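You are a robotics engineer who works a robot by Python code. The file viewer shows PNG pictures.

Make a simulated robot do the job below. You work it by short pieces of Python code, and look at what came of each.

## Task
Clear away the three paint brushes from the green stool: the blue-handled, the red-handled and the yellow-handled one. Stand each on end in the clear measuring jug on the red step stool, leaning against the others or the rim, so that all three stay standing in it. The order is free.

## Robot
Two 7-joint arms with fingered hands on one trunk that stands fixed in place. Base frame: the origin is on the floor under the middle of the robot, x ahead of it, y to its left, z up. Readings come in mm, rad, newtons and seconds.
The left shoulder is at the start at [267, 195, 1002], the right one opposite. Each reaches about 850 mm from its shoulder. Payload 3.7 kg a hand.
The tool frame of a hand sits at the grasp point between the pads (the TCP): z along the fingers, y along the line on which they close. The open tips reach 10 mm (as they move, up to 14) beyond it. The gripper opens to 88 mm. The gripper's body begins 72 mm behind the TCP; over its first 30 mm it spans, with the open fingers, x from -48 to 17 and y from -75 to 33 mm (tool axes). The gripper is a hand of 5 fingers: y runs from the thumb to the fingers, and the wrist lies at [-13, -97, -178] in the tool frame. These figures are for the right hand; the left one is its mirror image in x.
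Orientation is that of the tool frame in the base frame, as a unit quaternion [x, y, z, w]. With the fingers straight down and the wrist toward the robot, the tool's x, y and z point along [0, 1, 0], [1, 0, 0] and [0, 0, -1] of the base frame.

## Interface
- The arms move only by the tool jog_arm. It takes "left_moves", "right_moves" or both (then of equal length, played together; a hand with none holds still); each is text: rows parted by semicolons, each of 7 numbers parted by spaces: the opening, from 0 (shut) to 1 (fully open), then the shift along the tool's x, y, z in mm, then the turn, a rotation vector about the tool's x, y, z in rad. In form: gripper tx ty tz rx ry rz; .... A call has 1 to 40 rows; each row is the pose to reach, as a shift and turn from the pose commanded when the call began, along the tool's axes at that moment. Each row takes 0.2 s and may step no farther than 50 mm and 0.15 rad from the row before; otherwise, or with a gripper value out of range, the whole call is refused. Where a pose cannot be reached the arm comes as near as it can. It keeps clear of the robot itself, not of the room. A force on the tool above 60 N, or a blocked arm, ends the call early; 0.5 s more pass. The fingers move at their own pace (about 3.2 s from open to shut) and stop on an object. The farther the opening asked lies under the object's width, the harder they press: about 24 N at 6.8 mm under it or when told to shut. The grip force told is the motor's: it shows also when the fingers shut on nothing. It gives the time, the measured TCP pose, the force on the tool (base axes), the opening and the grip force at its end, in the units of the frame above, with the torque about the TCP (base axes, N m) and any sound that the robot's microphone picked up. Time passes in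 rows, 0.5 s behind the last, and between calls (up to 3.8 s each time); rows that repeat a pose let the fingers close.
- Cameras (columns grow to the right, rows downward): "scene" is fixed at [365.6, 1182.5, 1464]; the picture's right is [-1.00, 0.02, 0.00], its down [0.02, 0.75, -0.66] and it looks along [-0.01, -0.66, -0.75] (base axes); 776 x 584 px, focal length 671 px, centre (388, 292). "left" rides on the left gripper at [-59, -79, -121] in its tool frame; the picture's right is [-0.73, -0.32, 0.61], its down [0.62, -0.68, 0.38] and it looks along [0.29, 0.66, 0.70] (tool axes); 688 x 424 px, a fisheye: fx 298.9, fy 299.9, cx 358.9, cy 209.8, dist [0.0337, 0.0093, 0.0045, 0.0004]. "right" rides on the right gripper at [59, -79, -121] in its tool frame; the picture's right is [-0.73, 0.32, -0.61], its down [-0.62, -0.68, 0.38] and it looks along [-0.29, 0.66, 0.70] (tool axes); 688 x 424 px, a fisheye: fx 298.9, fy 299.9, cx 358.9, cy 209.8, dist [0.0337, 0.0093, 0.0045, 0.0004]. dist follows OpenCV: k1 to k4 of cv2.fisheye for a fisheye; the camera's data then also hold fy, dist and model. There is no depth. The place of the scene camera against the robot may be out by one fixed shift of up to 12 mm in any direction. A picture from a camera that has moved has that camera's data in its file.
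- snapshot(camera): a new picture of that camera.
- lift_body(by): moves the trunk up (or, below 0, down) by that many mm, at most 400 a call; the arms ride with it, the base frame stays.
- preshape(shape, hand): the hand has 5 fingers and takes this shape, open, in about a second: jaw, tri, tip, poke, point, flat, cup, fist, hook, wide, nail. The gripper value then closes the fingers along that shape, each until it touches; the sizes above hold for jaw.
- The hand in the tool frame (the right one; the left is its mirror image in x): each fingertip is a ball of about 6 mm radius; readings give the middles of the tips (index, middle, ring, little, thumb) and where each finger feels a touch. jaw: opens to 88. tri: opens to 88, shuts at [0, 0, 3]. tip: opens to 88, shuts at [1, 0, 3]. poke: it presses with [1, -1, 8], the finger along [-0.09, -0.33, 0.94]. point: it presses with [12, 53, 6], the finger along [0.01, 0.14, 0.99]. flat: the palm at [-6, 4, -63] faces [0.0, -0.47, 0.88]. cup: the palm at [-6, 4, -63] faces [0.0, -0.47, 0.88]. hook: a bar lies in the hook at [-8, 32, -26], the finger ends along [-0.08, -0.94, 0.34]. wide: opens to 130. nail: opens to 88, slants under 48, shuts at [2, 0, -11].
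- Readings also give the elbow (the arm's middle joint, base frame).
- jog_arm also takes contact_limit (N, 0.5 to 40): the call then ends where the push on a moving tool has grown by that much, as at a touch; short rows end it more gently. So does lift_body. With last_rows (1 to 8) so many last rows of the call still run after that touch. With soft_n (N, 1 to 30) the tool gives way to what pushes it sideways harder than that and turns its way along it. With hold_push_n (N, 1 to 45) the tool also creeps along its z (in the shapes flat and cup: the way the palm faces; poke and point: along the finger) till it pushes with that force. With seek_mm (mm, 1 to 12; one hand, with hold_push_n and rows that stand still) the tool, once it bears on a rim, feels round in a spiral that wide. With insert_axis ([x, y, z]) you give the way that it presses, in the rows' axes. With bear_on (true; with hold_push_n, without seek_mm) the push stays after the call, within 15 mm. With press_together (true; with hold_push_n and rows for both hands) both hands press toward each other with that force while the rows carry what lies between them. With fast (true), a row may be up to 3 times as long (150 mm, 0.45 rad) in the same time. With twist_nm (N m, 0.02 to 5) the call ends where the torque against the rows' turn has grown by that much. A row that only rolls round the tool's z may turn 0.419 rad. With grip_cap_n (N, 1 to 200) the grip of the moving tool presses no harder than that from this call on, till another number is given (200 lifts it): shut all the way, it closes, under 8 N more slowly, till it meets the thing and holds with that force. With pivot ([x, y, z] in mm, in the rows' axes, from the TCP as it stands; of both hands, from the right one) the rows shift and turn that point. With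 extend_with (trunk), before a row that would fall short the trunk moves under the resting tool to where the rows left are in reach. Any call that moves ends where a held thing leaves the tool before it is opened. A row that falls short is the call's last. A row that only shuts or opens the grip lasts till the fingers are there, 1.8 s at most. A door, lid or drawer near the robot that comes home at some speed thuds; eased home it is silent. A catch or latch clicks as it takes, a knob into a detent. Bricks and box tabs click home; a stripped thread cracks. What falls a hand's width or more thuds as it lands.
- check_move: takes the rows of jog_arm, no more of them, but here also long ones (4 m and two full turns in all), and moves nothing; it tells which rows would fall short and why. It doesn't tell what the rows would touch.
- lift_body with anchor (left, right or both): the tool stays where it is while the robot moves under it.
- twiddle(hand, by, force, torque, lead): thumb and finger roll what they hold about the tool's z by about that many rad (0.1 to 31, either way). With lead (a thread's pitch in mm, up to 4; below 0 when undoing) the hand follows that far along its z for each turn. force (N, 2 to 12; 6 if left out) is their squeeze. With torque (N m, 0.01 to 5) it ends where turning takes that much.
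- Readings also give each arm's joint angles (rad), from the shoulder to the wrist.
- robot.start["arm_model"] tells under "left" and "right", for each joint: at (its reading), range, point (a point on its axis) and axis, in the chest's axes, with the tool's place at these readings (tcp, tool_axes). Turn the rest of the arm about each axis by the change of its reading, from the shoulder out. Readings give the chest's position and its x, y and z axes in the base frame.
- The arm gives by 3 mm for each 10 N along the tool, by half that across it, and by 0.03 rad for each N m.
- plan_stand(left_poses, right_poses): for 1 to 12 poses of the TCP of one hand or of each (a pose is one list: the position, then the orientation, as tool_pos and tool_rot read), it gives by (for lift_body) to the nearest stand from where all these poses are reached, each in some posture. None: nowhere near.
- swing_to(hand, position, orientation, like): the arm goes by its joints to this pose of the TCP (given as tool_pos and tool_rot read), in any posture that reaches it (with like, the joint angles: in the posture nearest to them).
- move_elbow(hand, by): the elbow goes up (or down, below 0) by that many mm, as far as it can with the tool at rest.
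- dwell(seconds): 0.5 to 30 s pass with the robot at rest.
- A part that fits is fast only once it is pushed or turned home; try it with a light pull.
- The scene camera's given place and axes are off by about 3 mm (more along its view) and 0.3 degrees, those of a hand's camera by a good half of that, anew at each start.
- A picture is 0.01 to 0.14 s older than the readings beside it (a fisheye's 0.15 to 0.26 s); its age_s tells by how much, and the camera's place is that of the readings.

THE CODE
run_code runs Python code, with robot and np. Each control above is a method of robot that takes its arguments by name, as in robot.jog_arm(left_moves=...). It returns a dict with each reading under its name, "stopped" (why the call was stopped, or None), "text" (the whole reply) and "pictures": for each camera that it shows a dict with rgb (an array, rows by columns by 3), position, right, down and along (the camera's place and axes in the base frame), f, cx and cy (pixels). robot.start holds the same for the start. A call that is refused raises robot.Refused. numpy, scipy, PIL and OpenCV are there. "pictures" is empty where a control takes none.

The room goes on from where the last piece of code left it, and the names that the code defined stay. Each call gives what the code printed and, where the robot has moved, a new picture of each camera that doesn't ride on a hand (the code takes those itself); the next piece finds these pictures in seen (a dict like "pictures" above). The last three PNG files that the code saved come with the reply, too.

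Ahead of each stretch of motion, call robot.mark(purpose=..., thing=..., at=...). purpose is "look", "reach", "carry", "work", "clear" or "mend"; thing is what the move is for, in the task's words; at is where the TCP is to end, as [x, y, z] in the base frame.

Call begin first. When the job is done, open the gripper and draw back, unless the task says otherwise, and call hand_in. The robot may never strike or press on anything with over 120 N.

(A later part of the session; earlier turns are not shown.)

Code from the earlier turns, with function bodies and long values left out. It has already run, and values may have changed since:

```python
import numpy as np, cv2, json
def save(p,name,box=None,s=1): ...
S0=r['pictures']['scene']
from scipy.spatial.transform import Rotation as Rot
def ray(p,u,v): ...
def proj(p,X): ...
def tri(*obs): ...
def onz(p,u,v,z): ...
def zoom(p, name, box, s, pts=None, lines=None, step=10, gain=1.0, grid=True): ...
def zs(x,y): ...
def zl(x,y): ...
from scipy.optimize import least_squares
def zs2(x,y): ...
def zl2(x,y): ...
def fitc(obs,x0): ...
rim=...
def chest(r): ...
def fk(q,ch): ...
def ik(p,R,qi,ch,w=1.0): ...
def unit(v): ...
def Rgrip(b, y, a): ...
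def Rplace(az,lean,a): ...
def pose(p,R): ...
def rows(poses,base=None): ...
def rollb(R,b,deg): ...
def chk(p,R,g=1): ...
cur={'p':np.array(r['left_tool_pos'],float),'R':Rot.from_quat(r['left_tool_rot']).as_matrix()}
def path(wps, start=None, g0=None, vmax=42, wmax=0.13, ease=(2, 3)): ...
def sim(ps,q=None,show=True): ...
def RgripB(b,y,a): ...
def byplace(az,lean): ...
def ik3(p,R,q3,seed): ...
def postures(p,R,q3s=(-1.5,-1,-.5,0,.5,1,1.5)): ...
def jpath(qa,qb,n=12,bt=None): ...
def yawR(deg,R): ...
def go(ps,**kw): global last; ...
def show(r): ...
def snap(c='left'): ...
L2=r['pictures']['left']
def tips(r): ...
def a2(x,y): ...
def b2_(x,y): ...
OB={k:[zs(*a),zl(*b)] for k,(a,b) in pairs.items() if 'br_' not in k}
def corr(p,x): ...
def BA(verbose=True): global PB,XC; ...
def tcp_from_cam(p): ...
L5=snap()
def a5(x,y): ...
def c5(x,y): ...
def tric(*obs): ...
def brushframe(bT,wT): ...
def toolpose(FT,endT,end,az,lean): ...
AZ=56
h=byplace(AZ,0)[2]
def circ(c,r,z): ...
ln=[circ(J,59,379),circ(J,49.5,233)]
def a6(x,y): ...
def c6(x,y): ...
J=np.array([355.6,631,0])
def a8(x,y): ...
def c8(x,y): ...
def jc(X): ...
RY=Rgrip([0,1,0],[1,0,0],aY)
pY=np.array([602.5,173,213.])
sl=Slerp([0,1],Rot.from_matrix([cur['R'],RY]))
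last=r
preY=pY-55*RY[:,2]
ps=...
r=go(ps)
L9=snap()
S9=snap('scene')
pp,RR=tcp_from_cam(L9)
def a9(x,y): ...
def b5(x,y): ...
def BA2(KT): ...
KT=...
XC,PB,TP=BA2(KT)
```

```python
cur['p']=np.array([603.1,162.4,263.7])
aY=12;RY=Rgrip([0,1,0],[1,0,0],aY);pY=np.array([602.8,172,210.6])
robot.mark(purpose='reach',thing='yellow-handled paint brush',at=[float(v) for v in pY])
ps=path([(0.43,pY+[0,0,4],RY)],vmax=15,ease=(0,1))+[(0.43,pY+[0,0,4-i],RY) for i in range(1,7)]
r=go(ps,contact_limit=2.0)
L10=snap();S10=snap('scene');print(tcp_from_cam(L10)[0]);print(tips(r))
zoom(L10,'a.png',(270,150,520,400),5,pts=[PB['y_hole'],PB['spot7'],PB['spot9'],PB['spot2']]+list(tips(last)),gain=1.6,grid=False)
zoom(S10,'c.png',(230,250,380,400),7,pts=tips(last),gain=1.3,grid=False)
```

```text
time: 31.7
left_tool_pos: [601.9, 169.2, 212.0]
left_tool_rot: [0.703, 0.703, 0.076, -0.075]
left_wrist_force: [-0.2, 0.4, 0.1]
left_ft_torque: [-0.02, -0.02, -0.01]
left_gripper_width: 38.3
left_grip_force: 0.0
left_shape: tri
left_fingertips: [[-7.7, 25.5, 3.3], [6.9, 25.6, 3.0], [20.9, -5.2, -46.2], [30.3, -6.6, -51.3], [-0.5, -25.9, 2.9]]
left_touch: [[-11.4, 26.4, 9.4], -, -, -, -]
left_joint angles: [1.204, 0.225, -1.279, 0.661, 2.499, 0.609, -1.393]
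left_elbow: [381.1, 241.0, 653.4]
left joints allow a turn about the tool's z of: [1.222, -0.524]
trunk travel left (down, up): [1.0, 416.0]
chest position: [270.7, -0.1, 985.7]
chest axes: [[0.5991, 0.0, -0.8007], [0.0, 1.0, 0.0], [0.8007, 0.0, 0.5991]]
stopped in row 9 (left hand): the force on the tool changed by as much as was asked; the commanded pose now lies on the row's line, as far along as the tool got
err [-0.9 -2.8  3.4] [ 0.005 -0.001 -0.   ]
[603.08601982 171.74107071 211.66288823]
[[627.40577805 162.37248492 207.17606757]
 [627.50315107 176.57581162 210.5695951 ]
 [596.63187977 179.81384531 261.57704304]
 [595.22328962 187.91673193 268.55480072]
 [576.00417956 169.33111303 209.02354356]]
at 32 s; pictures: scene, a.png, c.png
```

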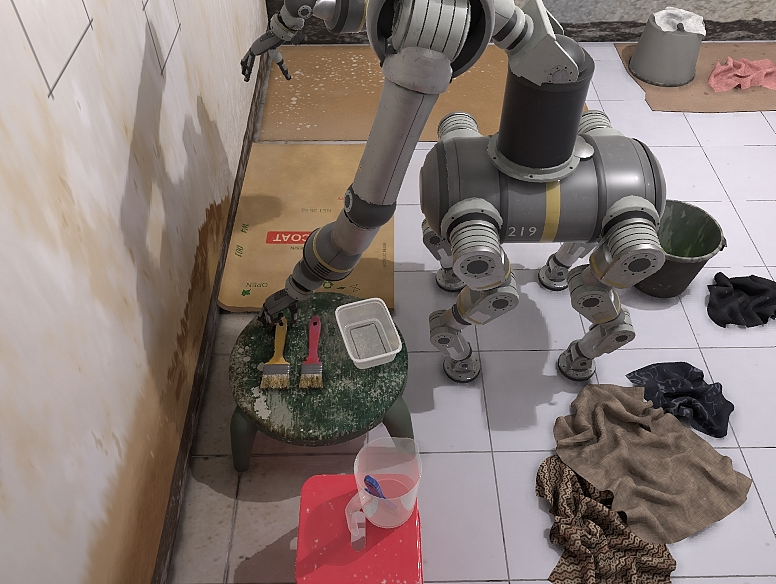

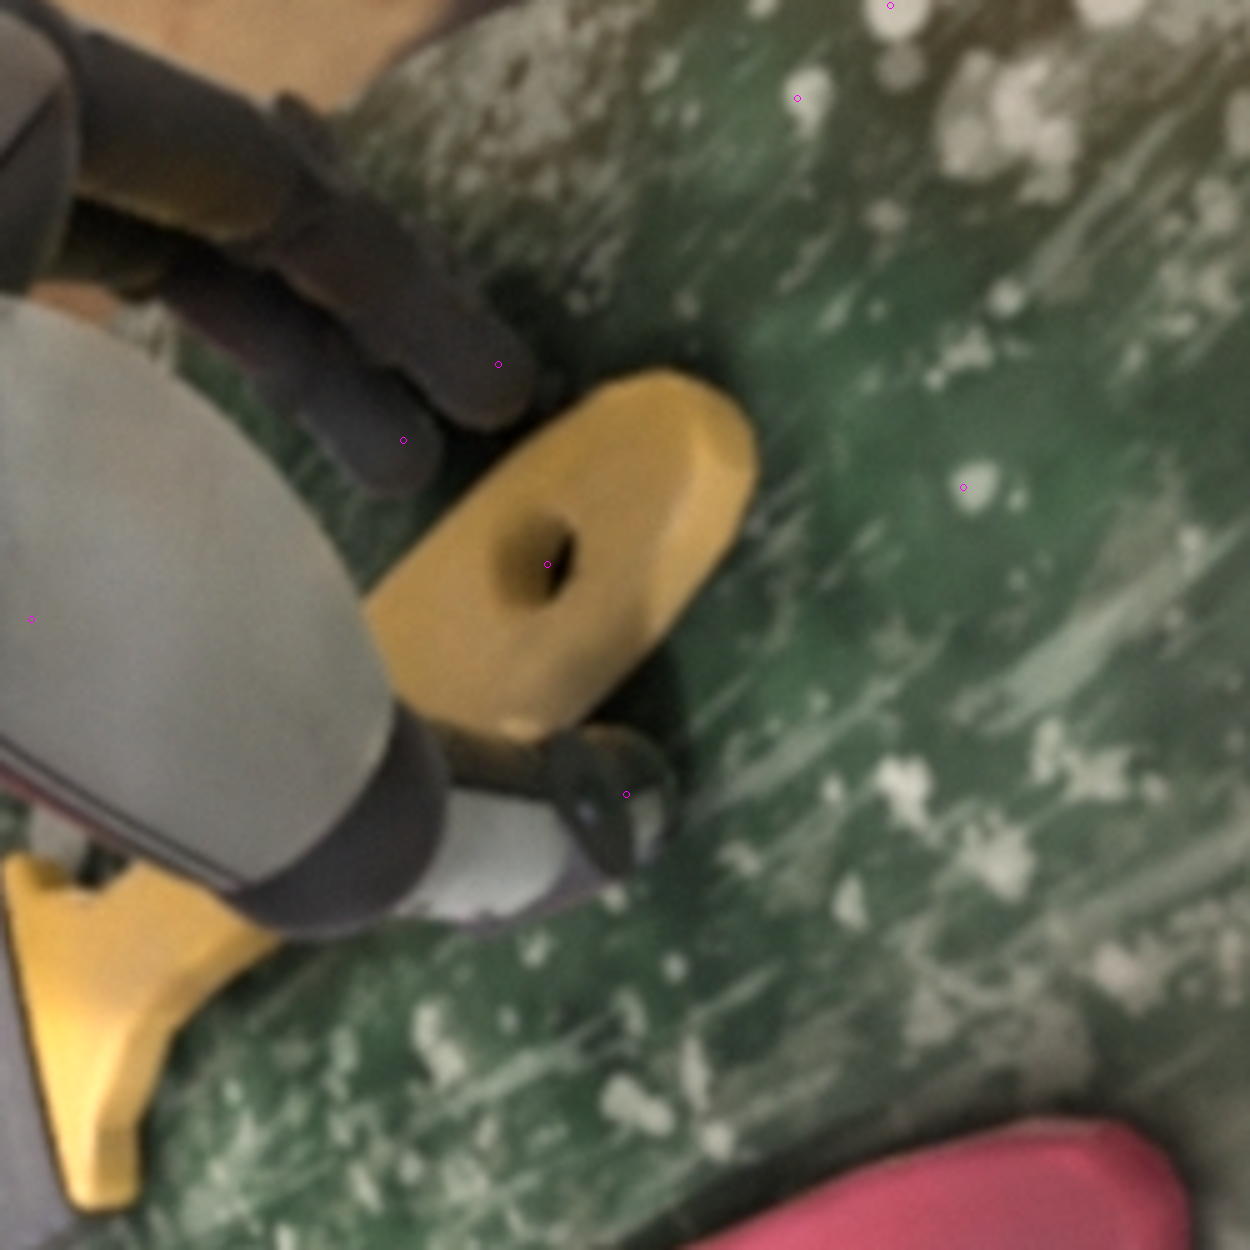

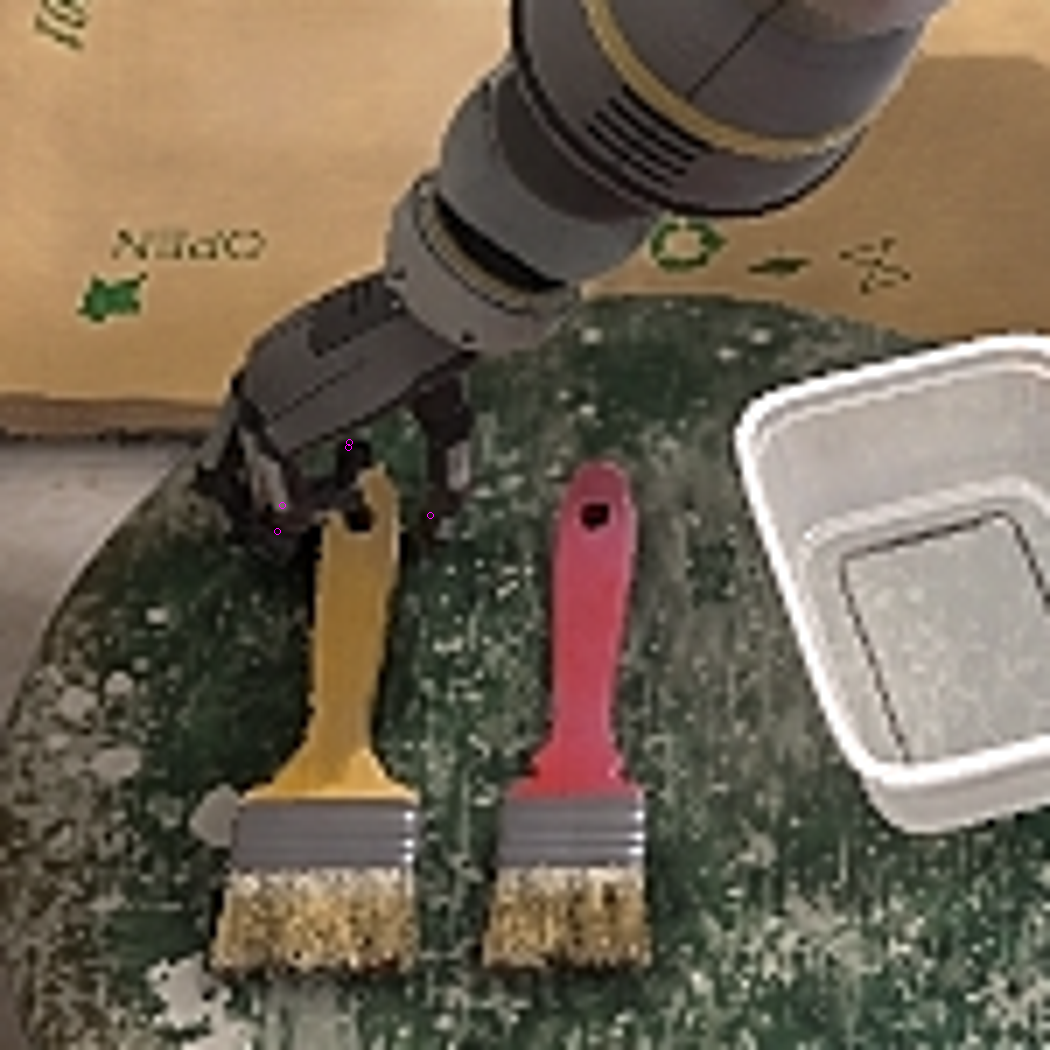

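```python
cur['p']=np.array([602.5,170.8,211.7]);cur['R']=RY
r=go([(0,cur['p'],cur['R'])],grip_cap_n=22)
L11=snap();S11=snap('scene');print(tips(r))
zoom(L11,'a.png',(220,150,520,424),4,pts=[PB['y_hole']],gain=1.6,grid=False)
zoom(S11,'c.png',(230,250,380,400),7,pts=tips(last),gain=1.3,grid=False)
```

```text
time: 33.4
left_tool_pos: [602.6, 169.9, 213.0]
left_tool_rot: [0.703, 0.703, 0.078, -0.073]
left_wrist_force: [0.4, 0.4, 2.3]
left_mean force: [0.77, 0.22, 2.69]
left_ft_torque: [-0.04, -0.05, 0.05]
left_gripper_width: 16.6
left_grip_force: 22.2
left_shape: tri
left_fingertips: [[-8.0, 15.1, 3.4], [5.3, 15.7, 2.8], [20.0, -5.9, -50.7], [30.5, -6.9, -55.5], [-0.2, -15.9, 2.8]]
left_touch: [[-9.2, 12.5, 4.7], [6.5, 12.7, 2.9], -, -, [0.3, -13.1, 3.1]]
left_joint angles: [1.204, 0.222, -1.279, 0.658, 2.492, 0.607, -1.386]
left_elbow: [380.6, 240.5, 651.7]
left joints allow a turn about the tool's z of: [1.222, -0.524]
trunk travel left (down, up): [1.0, 416.0]
chest position: [270.5, -0.1, 985.8]
chest axes: [[0.5992, 0.0, -0.8006], [0.0, 1.0, 0.0], [0.8006, 0.0, 0.5992]]
err [ 0.1 -0.9  1.3] [ 0.005 -0.007 -0.001]
[[617.7295695  162.79299882 208.08505737]
 [618.31529258 175.66183605 211.49972525]
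 [596.32856373 178.68262456 266.74787989]
 [595.28691019 187.92468767 273.66085518]
 [586.72023592 170.31112478 210.10965933]]
at 33 s; pictures: scene, a.png, c.png
```

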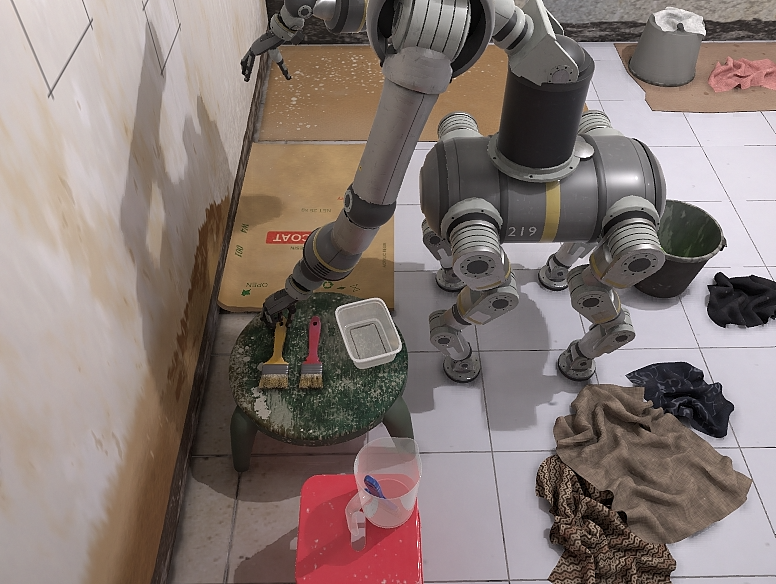

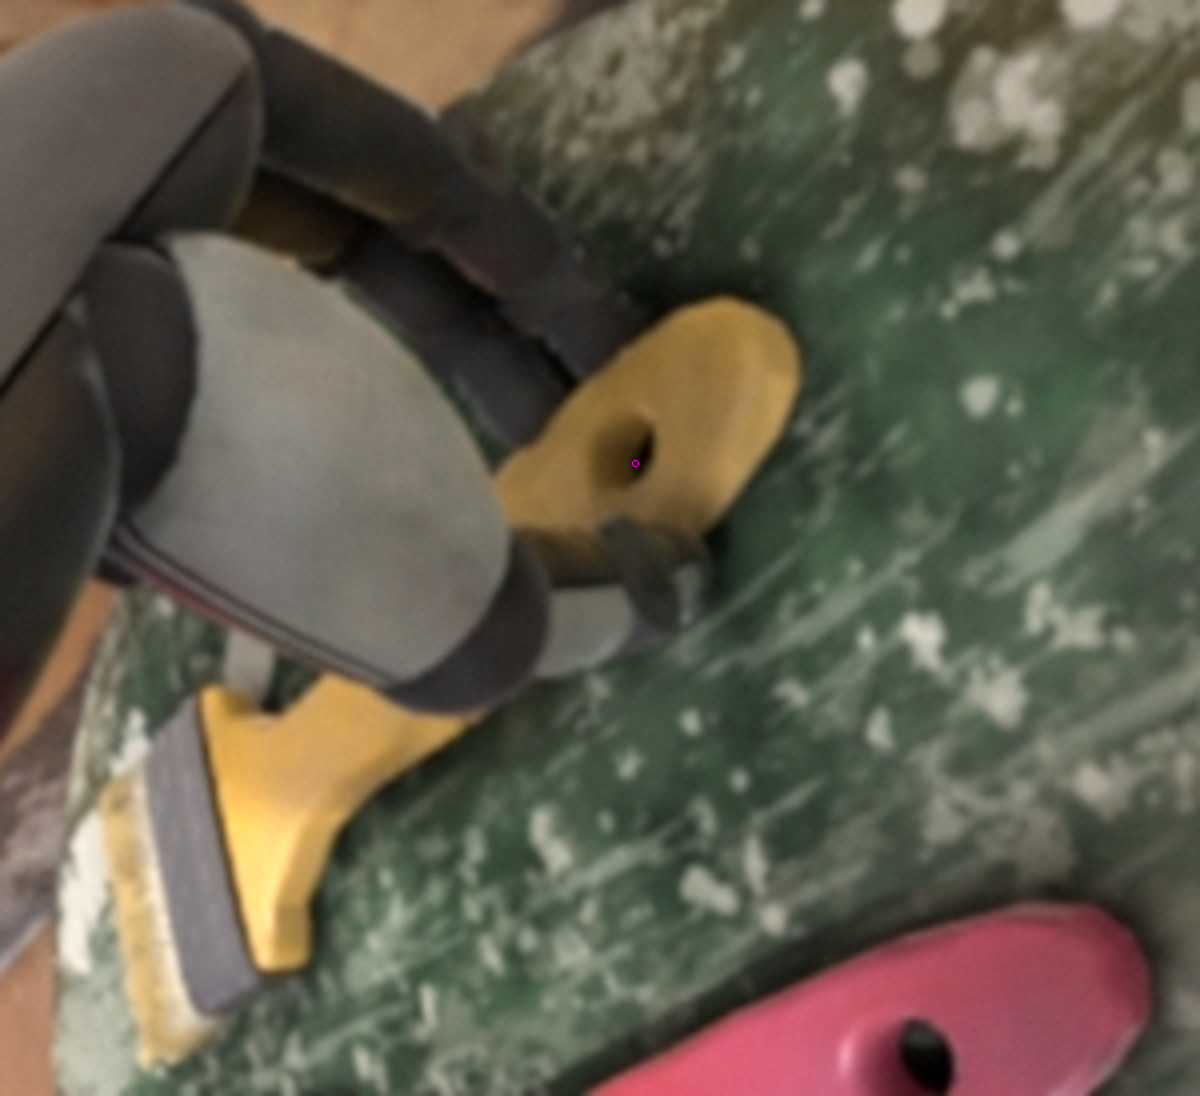

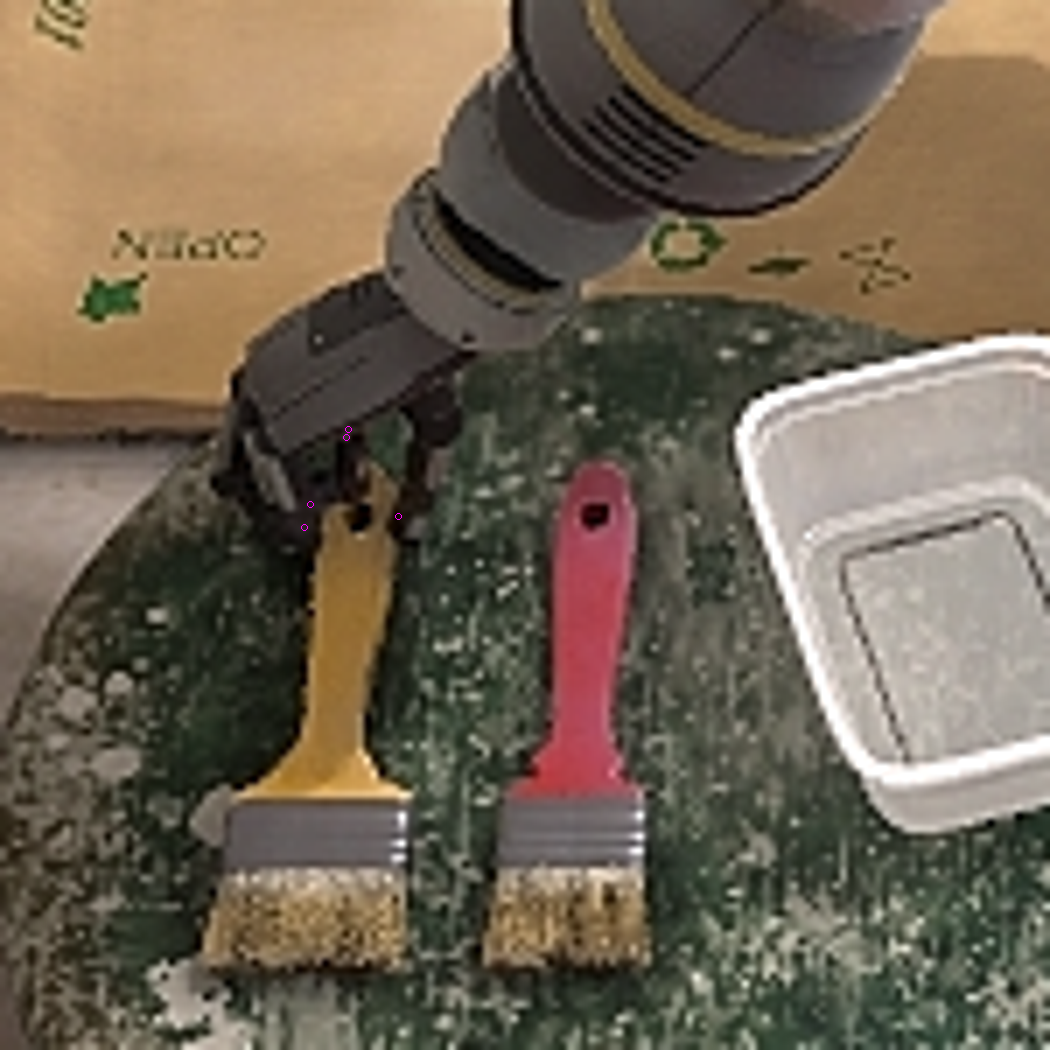

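```python
robot.mark(purpose='carry',thing='yellow-handled paint brush',at=[373,657,412])
p0=cur['p'].copy()
ps=path([(0,p0+[0,0,35],Rplace(-90,86,aY)),(0,p0+[-12,22,125],Rplace(-86,64,aY))],vmax=28,ease=(3,2))
bt=RY.T@np.array([3,177,-4])
for g,p,R in ps: print(p.round(),(p+R@bt).round())
t=robot.check_move(left_moves=rows(ps))['text'];print(t)
if t.startswith('every row'):
    r=go(ps)
L12=snap();S12=snap('scene')
pp,RR=tcp_from_cam(L12)
zoom(L12,'a.png',(220,150,520,424),4,pts=[pp+RR@bt],gain=1.6,grid=False)
zoom(S12,'c.png',(230,250,380,400),7,pts=[pp+RR@bt],gain=1.3,grid=False)
```

```text
[602. 171. 218.] [606. 348. 212.]
[602. 171. 230.] [606. 348. 220.]
[602. 171. 248.] [605. 347. 231.]
[601. 173. 272.] [603. 347. 242.]
[599. 178. 295.] [598. 349. 250.]
[595. 185. 317.] [590. 350. 254.]
[592. 190. 331.] [585. 350. 255.]
[590. 193. 337.] [583. 350. 256.]
every row is in reach
left fingertips at the last pose, as now bent (base frame): [[606.0, 184.0, 335.0], [606.0, 198.0, 333.0], [582.0, 223.0, 382.0], [581.0, 233.0, 383.0], [575.0, 190.0, 335.0]]
time: 35.5
left_tool_pos: [590.4, 190.6, 336.1]
left_tool_rot: [0.678, 0.725, -0.084, 0.089]
left_wrist_force: [0.7, 0.4, -0.3]
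left_ft_torque: [-0.01, 0.0, -0.03]
left_gripper_width: 16.3
left_grip_force: 22.5
left_shape: tri
left_fingertips: [[-8.0, 15.1, 3.4], [7.9, 15.2, 3.2], [20.9, -3.6, -54.9], [31.7, -4.8, -58.4], [-0.2, -15.9, 2.8]]
left_touch: [[-8.5, 11.4, 2.5], [9.2, 12.5, 8.4], -, -, [-0.3, -11.9, 3.1]]
left_joint angles: [1.072, 0.757, -1.138, 1.496, 2.805, 0.499, -1.415]
left_elbow: [333.8, 405.3, 712.8]
left joints allow a turn about the tool's z of: [3.491, -0.175]
trunk travel left (down, up): [1.0, 416.0]
chest position: [270.8, -0.1, 985.7]
chest axes: [[0.5989, 0.0001, -0.8008], [0.0, 1.0, 0.0], [0.8008, 0.0, 0.5989]]
err [-0.1 -2.2 -0.6] [-0.001  0.001 -0.003]
at 35 s; pictures: scene, a.png, c.png
```

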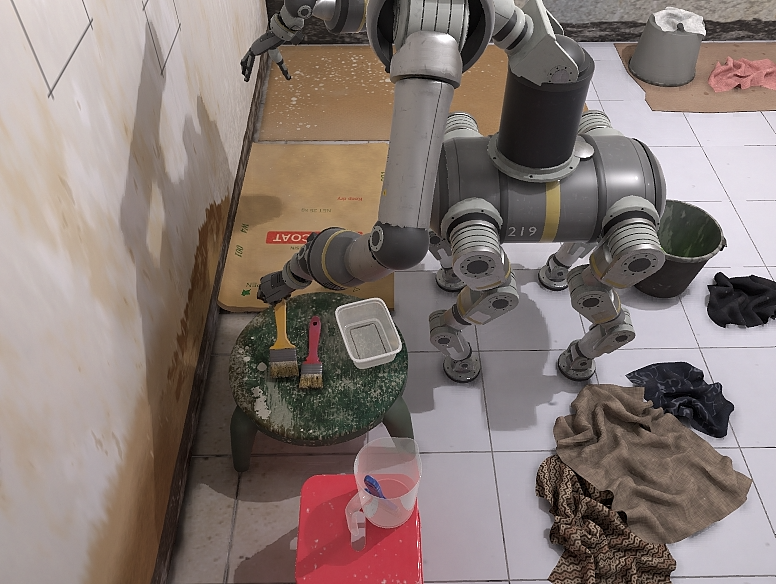

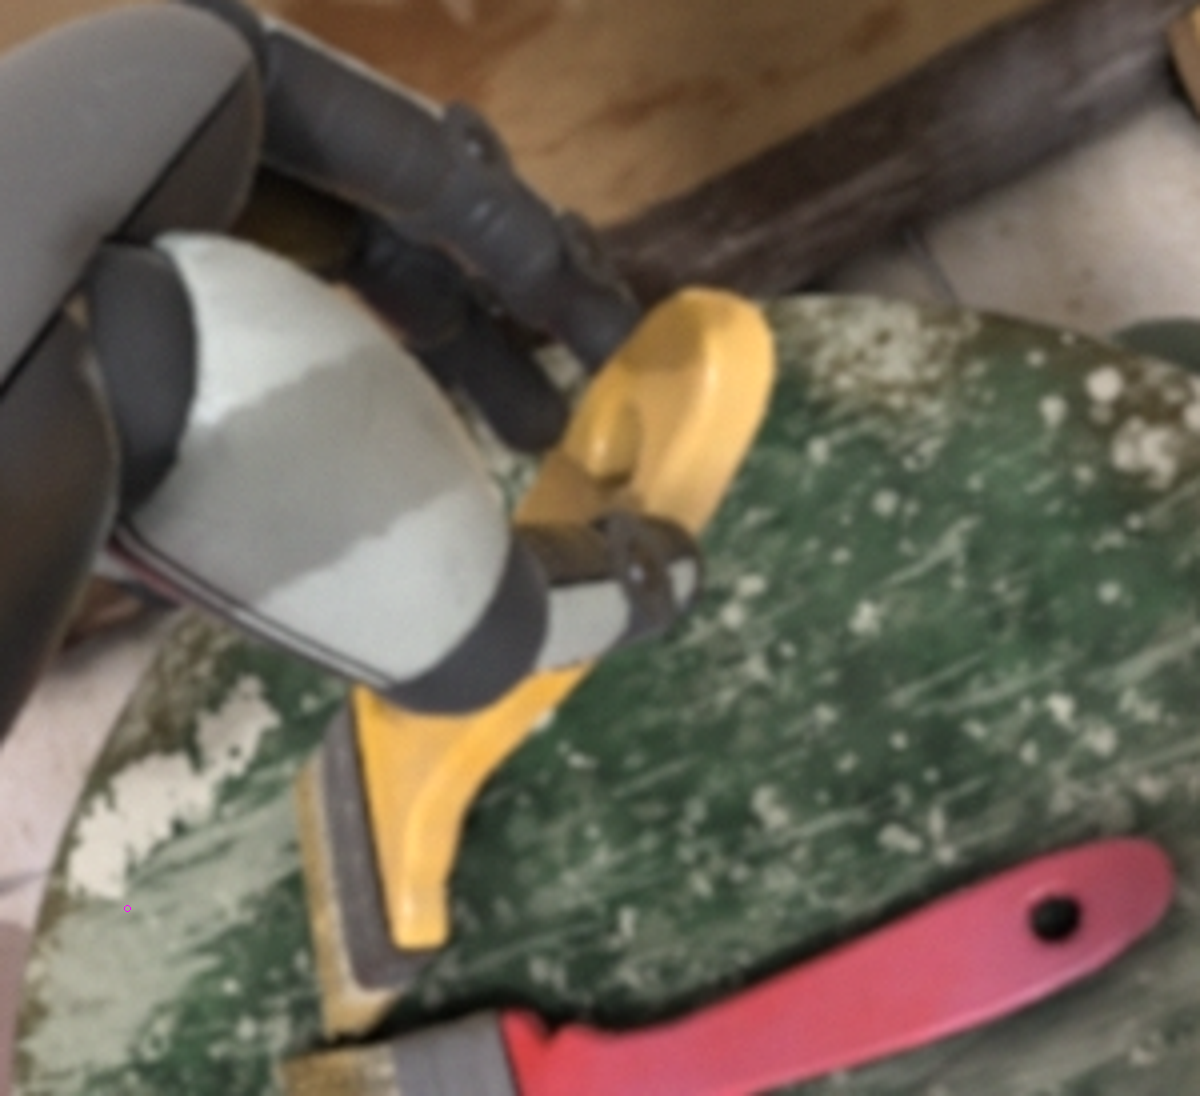

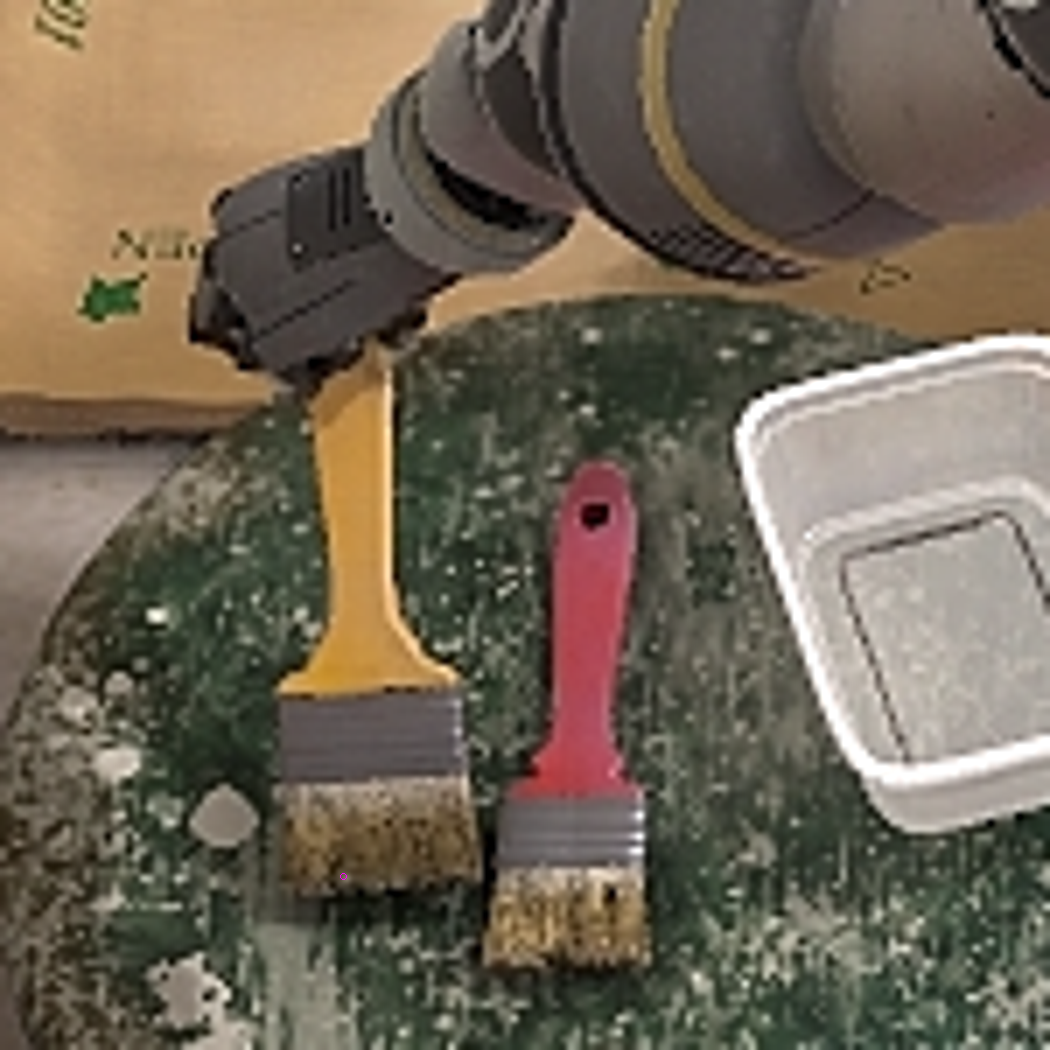

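```python
def a12(x,y): return (L12,220+x/4,150+y/4)
def c12(x,y): return (S12,230+x/7,250+y/7)
H={}
for k,a,c in [('ff',(356,688),(280,694)),('fn',(396,948),(460,686)),('gf',(326,735),(280,786)),('gn',(358,985),(466,776)),('bf',(300,775),(282,893)),('bn',(335,1035),(482,880))]:
    X,e=tric(a12(*a),c12(*c));H[k]=RR.T@(X-pp);print(k,X.round(1),H[k].round(1),e)
endT=(H['bn']+H['bf'])/2;print(endT,np.degrees(np.arctan2(endT[2],endT[0])))
L13=snap();S13=snap('scene')
zoom(L13,'a.png',(220,150,520,424),4,gain=1.6,grid=False)
zoom(S13,'c.png',(230,250,380,400),7,gain=1.3,grid=False)
```

```text
ff [614.  276.8 255.5] [100.4  27.7  57.2] [0.1, 0.1]
fn [556.8 277.9 259.9] [104.  -29.3  51.7] [0.8, 0.8]
gf [614.9 298.4 235.6] [126.1  29.9  71.5] [0.3, 0.3]
gn [555.5 299.7 241.1] [129.7 -29.3  64.7] [0.9, 0.9]
bf [616.3 322.8 211.6] [155.4  32.8  88.8] [1.6, 1.6]
bn [550.5 323.6 217.5] [158.8 -32.8  81.9] [0.4, 0.4]
[1.57108141e+02 3.37389336e-02 8.53512168e+01] 28.513646327483343
at 35 s; pictures: a.png, c.png
```

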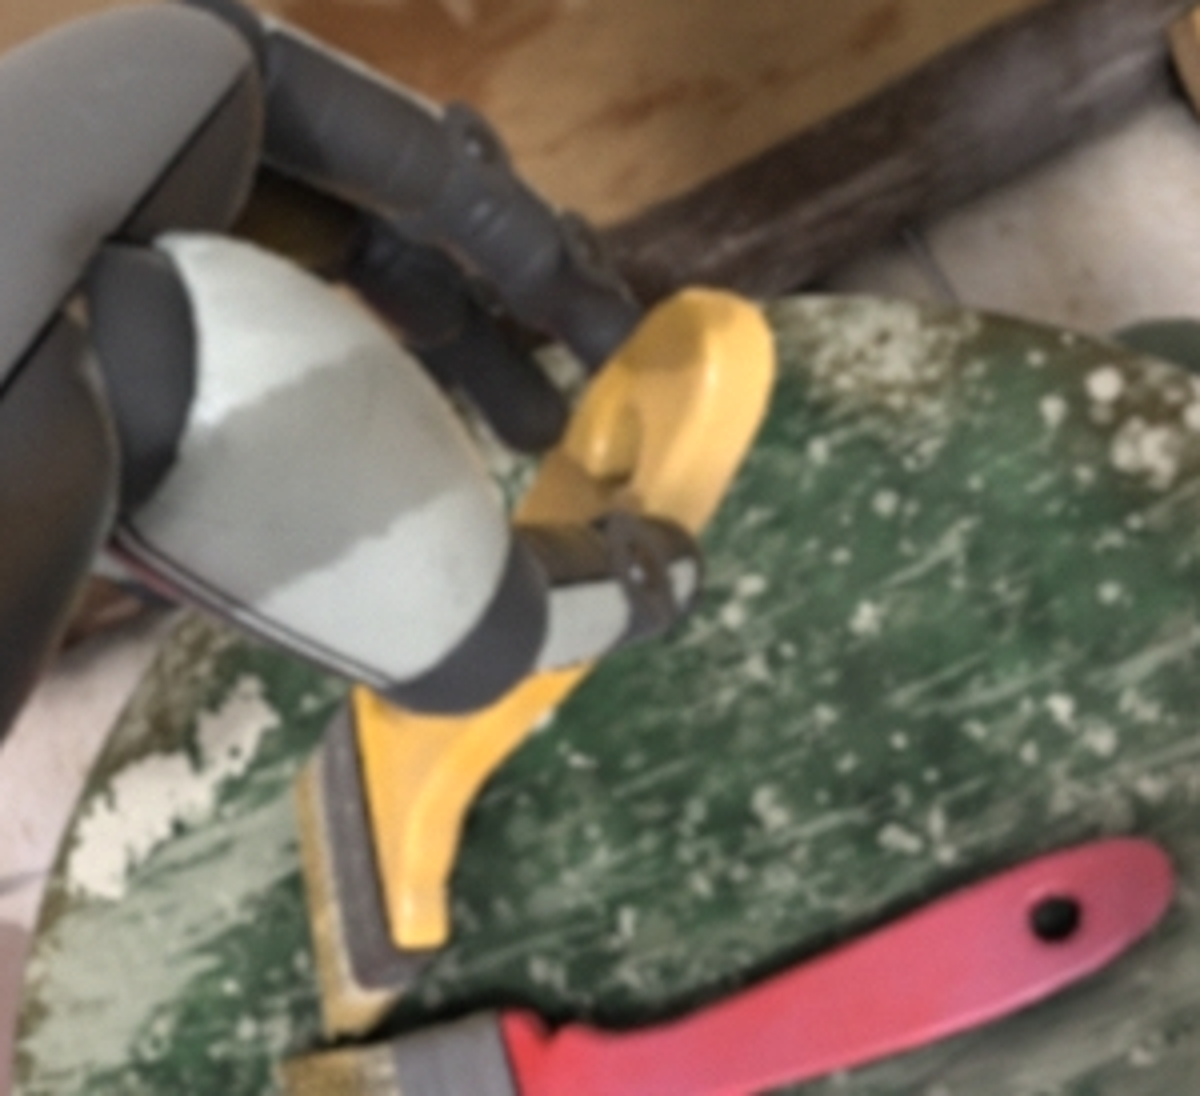

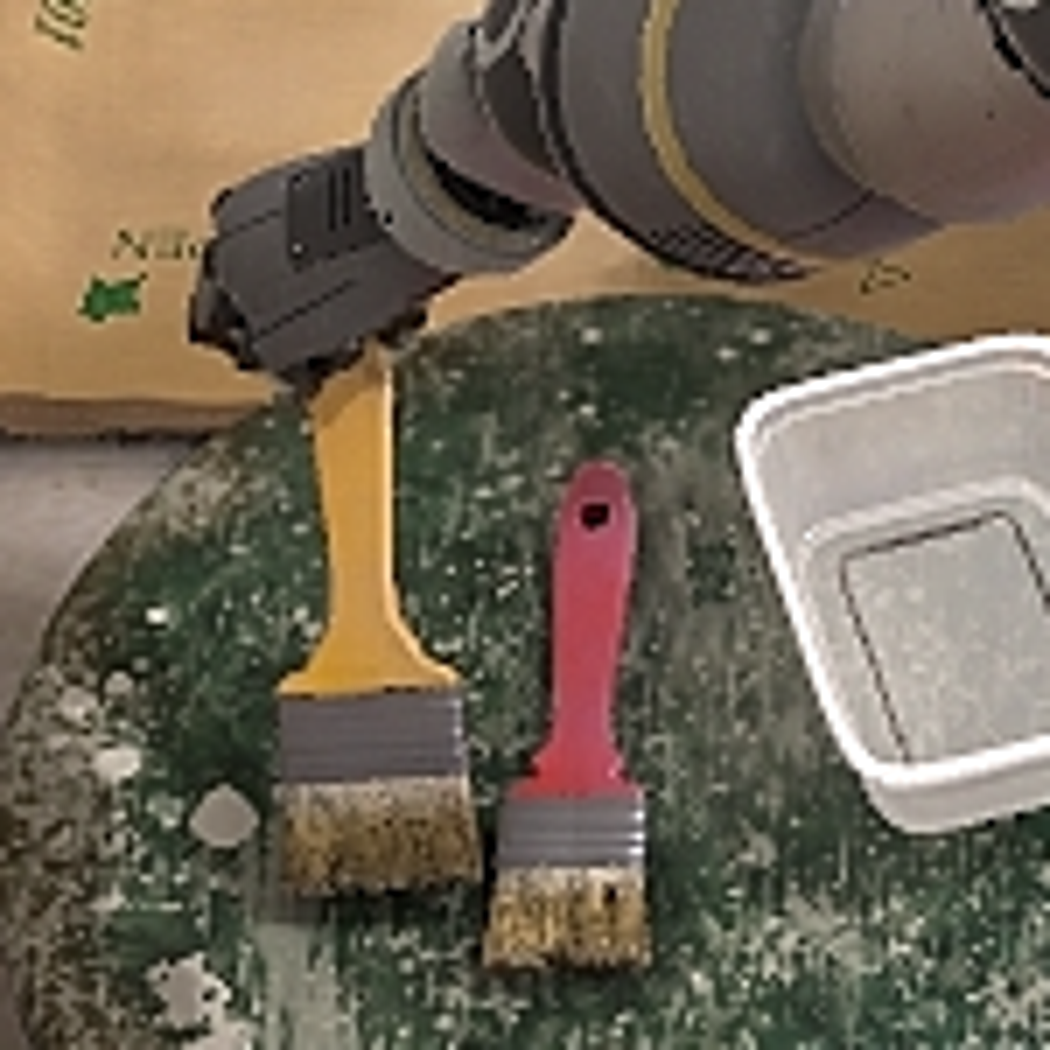

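```python
endT=np.array([155.5,0,88.5])
FT=brushframe(endT-[0,0,3.5],(H['bf']-H['bn'])+(H['gf']-H['gn']))
B=cur['R']@FT;print(B.round(2),cur['p']+cur['R']@endT)
w1=toolpose(FT,endT,[584,328,222],-66,21);w2=toolpose(FT,endT,[540,395,315],-30,6);w3=toolpose(FT,endT,[432,520,402],15,3);w4=toolpose(FT,endT,J-9*h+[0,0,405],AZ-3,3)
ps=path([(0,*w1),(0,*w2),(0,*w3),(0,*w4)],vmax=32,wmax=0.115,ease=(3,3))
print(len(ps));q=sim(ps[1::2]+ps[-1:])
print([ (p+R@endT).round().tolist() for g,p,R in ps[:12]])
w5=toolpose(FT,endT,J-7*h+[0,0,236],AZ-2,12);sim([(0,*w5)],q)
t=robot.check_move(left_moves=rows(ps+[(0,*w5)]))['text'];print(t)
if t.startswith('every row'):
    robot.mark(purpose='carry',thing='yellow-handled paint brush',at=[float(v) for v in w5[0]])
    r=go(ps)
```

```text
[[-0.05  1.   -0.08]
 [ 0.73 -0.01 -0.68]
 [-0.68 -0.09 -0.73]] [581.46856673 321.95551308 213.20997346]
28
[596. 201. 341.] [ 1.02  0.77 -1.06  1.48  2.76  0.43 -1.33] 0.0 el [321. 407. 714.] wr [490. 255. 505.]
[605. 222. 354.] [ 0.87  0.75 -0.82  1.47  2.65  0.29 -1.2 ] 0.0 el [289. 406. 711.] wr [484. 284. 504.]
[608. 250. 374.] [ 0.69  0.68 -0.51  1.49  2.59  0.16 -1.12] 0.0 el [245. 393. 703.] wr [469. 313. 507.]
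[607. 283. 399.] [ 0.54  0.59 -0.25  1.54  2.58  0.1  -1.07] 0.0 el [204. 374. 699.] wr [450. 333. 517.]
[594. 319. 432.] [ 0.4   0.48 -0.03  1.64  2.58  0.1  -1.03] 0.0 el [160. 349. 700.] wr [422. 345. 536.]
[572. 357. 468.] [ 0.28  0.37  0.16  1.77  2.59  0.14 -0.99] 0.0 el [121. 320. 705.] wr [392. 352. 561.]
[546. 398. 502.] [ 0.2   0.28  0.29  1.9   2.63  0.25 -0.94] 0.0 el [ 92. 296. 715.] wr [368. 358. 591.]
[515. 437. 535.] [ 0.14  0.19  0.4   2.02  2.64  0.38 -0.9 ] 0.0 el [ 71. 269. 722.] wr [349. 360. 622.]
[481. 474. 562.] [ 0.12  0.09  0.51  2.12  2.63  0.51 -0.87] 0.0 el [ 62. 239. 723.] wr [335. 361. 647.]
[447. 511. 579.] [ 0.15  0.01  0.6   2.15  2.61  0.64 -0.83] 0.0 el [ 66. 215. 716.] wr [328. 368. 662.]
[416. 549. 582.] [ 0.22 -0.03  0.69  2.13  2.58  0.76 -0.79] 0.0 el [ 84. 203. 702.] wr [331. 384. 664.]
[387. 585. 583.] [ 0.32 -0.04  0.78  2.08  2.54  0.91 -0.76] 0.0 el [109. 203. 684.] wr [341. 406. 665.]
[364. 616. 584.] [ 0.41 -0.02  0.85  2.02  2.49  1.04 -0.73] 0.0 el [136. 212. 670.] wr [354. 430. 666.]
[355. 628. 584.] [ 0.46 -0.    0.88  1.99  2.47  1.1  -0.72] 0.0 el [149. 218. 665.] wr [360. 443. 666.]
[355. 628. 584.] [ 0.46 -0.    0.88  1.99  2.47  1.1  -0.72] 0.0 el [149. 218. 665.] wr [360. 443. 666.]
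[[582.0, 322.0, 212.0], [583.0, 321.0, 209.0], [584.0, 320.0, 206.0], [585.0, 320.0, 205.0], [585.0, 320.0, 207.0], [584.0, 322.0, 212.0], [584.0, 326.0, 219.0], [583.0, 332.0, 229.0], [579.0, 340.0, 242.0], [573.0, 350.0, 257.0], [566.0, 361.0, 273.0], [556.0, 373.0, 290.0]]
[372. 653. 412.] [ 0.66  0.14  0.79  1.3   2.28  0.9  -0.44] 0.0 el [216. 262. 649.] wr [389. 479. 515.]
every row is in reach
left fingertips at the last pose, as now bent (base frame): [[363.0, 666.0, 416.0], [357.0, 656.0, 405.0], [349.0, 601.0, 432.0], [345.0, 592.0, 427.0], [387.0, 645.0, 411.0]]
time: 42.1
left_tool_pos: [353.8, 626.3, 583.9]
left_tool_rot: [-0.436, 0.756, 0.246, 0.423]
left_wrist_force: [0.1, -0.4, -0.3]
left_ft_torque: [0.0, -0.01, 0.0]
left_gripper_width: 16.3
left_grip_force: 22.2
left_shape: tri
left_fingertips: [[-6.7, 14.4, 4.1], [7.9, 15.2, 3.2], [20.9, -3.6, -54.9], [31.7, -4.8, -58.4], [0.6, -16.1, 1.6]]
left_touch: [[-6.2, 12.0, 2.8], [8.3, 12.8, 9.0], -, -, [1.1, -11.8, 3.1]]
left_joint angles: [0.23, 0.234, 0.658, 1.993, 2.559, 1.309, -0.412]
left_elbow: [93.7, 290.5, 707.6]
left joints allow a turn about the tool's z of: [6.283, -2.967]
trunk travel left (down, up): [1.0, 416.0]
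chest position: [270.7, -0.1, 985.7]
chest axes: [[0.599, 0.0, -0.8007], [0.0, 1.0, 0.0], [0.8007, 0.0, 0.599]]
err [-0.9 -2.1  0.1] [ 0.001 -0.005  0.   ]
at 42 s; pictures: scene
```

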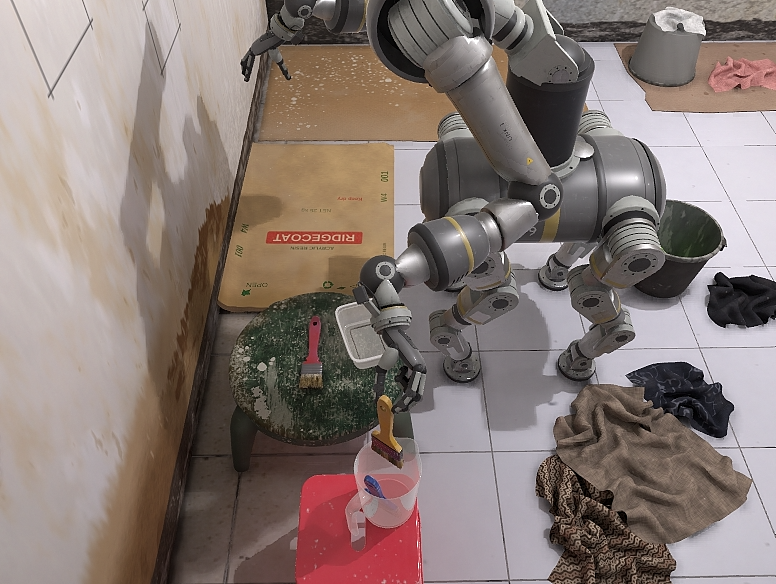

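```python
L14=snap();S14=snap('scene')
pp,RR=tcp_from_cam(L14);print(pp,cur['p'])
pts=[pp+RR@v for v in H.values()]
zoom(L14,'a.png',(150,150,450,424),4,pts=pts,lines=ln,gain=1.3,step=20)
zoom(S14,'c.png',(330,350,460,550),6,pts=pts,gain=1.2)
```

```text
[355.61015503 627.33366242 583.63240366] [354.67041299 628.35867095 583.8083658 ]
at 42 s; pictures: a.png, c.png
```

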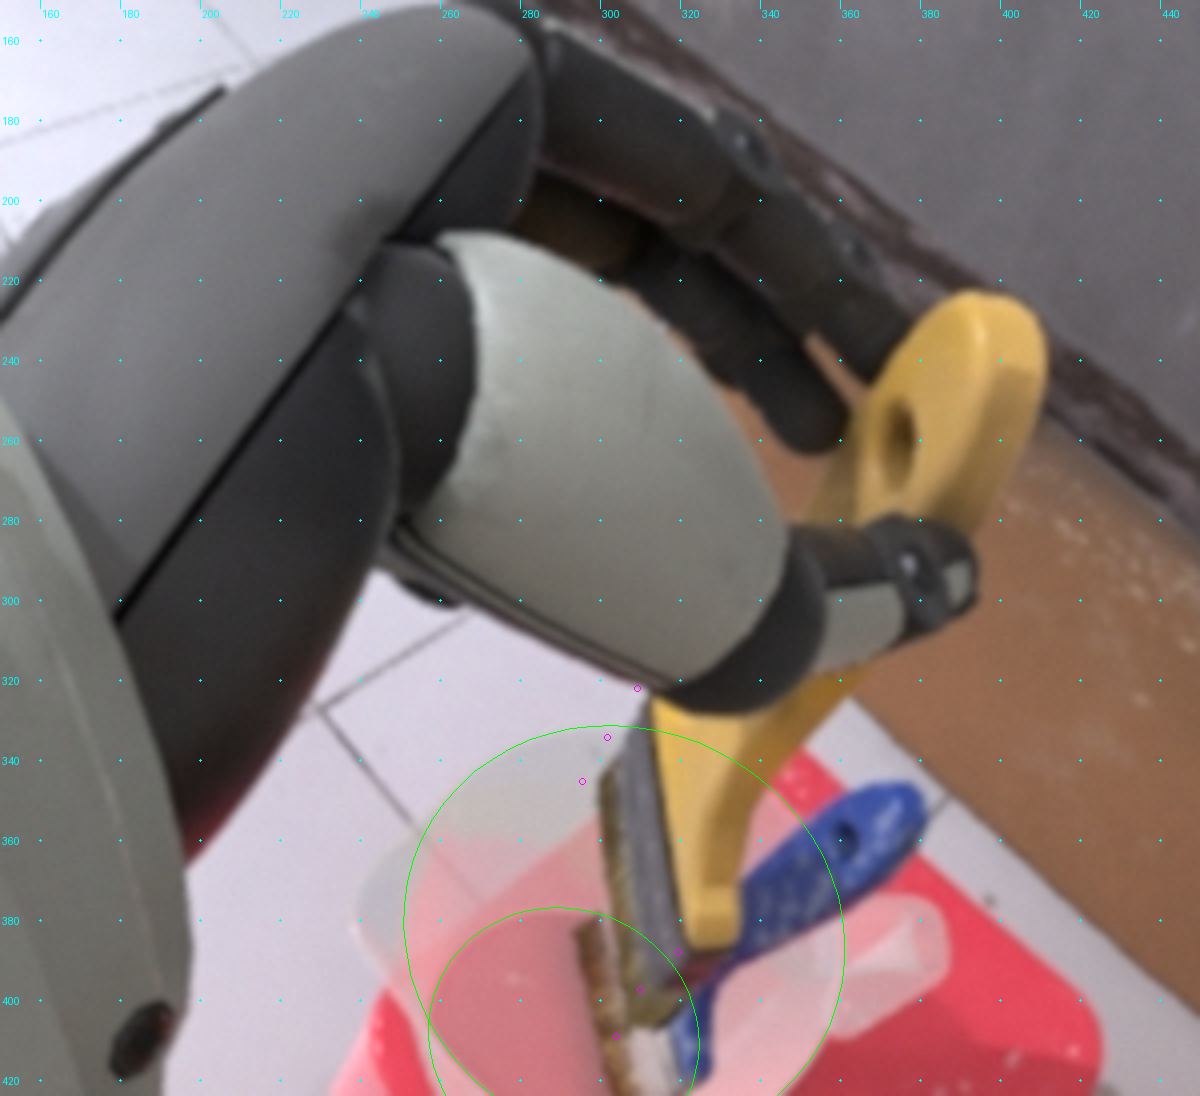

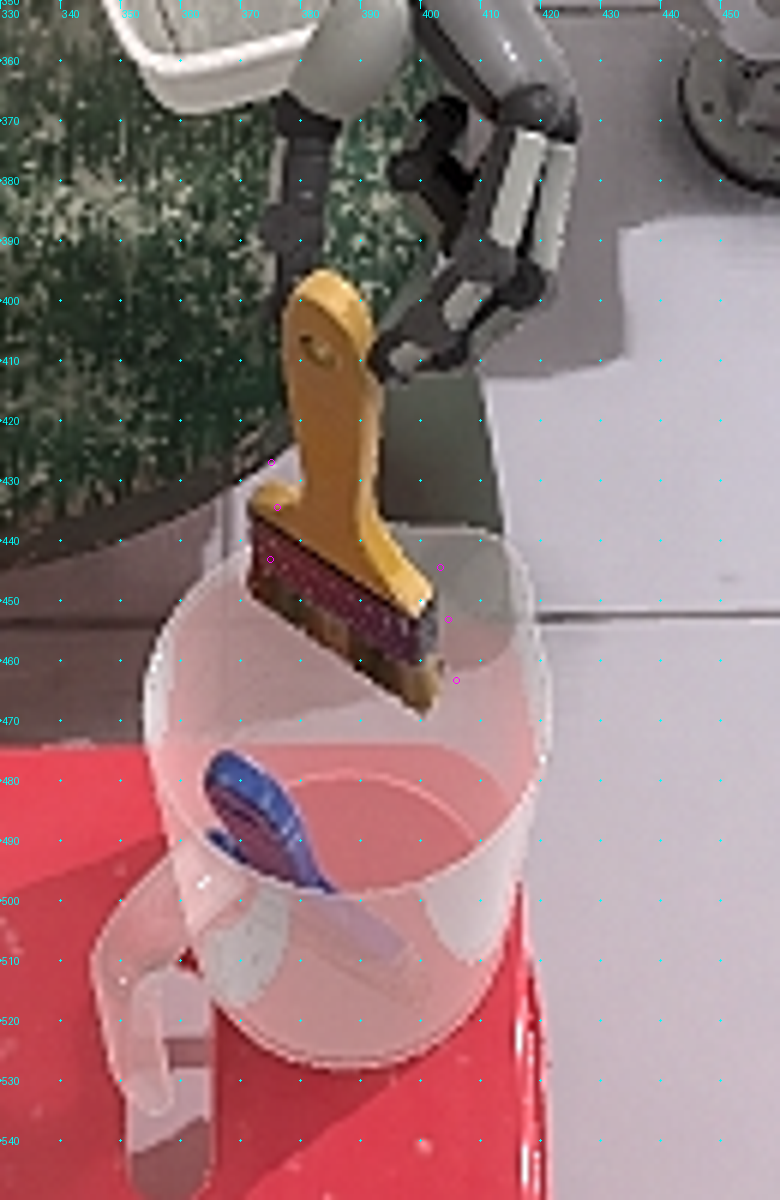

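```python
def a14(x,y): return (L14,150+x/4,150+y/4)
def c14(x,y): return (S14,330+x/6,350+y/6)
np.set_printoptions(suppress=True)
H={}
for k,a,c in [('fn',(712,945),(260,500)),('bf',(612,780),(434,706)),('bn',(648,1027),(253,584))]:
    X,e=tric(a14(*a),c14(*c));H[k]=RR.T@(X-pp);print(k,jc(X),H[k].round(1),e)
print('blue front corner',jc(onz(corr(L14,XC),150+575/4,150+932/4,237)))
print('blue tip',jc(tric(a14(905,797),c14(225,765))[0]))
cc=lambda L:[(corr(p,XC),u,v) for p,u,v in L]
print(fitc(cc(rim+[a14(*q) for q in [(600,722),(480,765),(845,950),(825,1030)]]),[360,600,380,55]))
print((H['bf']+H['bn'])/2)
```

```text
fn [ -2.  -30.5 462.6] [103.5 -29.3  62.3] [1.2, 1.2]
bf [ -1.4  29.5 405.2] [150.3  30.1  96.5] [2.1, 2.1]
bn [ -4.9 -35.  405.9] [153.5 -34.   89.2] [2.1, 2.1]
blue front corner [ 10.6  37.7 237. ]
blue tip [ 59.8   1.1 441. ]
(array([356.2, 631.8, 378.6,  59.4]), array([ 0.9,  0.2,  0.1, -0.2, -0.4, -0.9, -0.8, -0.7,  0.6,  1.3, -0.4,
       -0.3,  0.5, -0. ,  0.2,  0. ,  0.8,  0.9,  0.2, -0.6, -1.2]))
[151.94442194  -1.9413107   92.83926001]
at 42 s; pictures: none, as the robot has not moved
```

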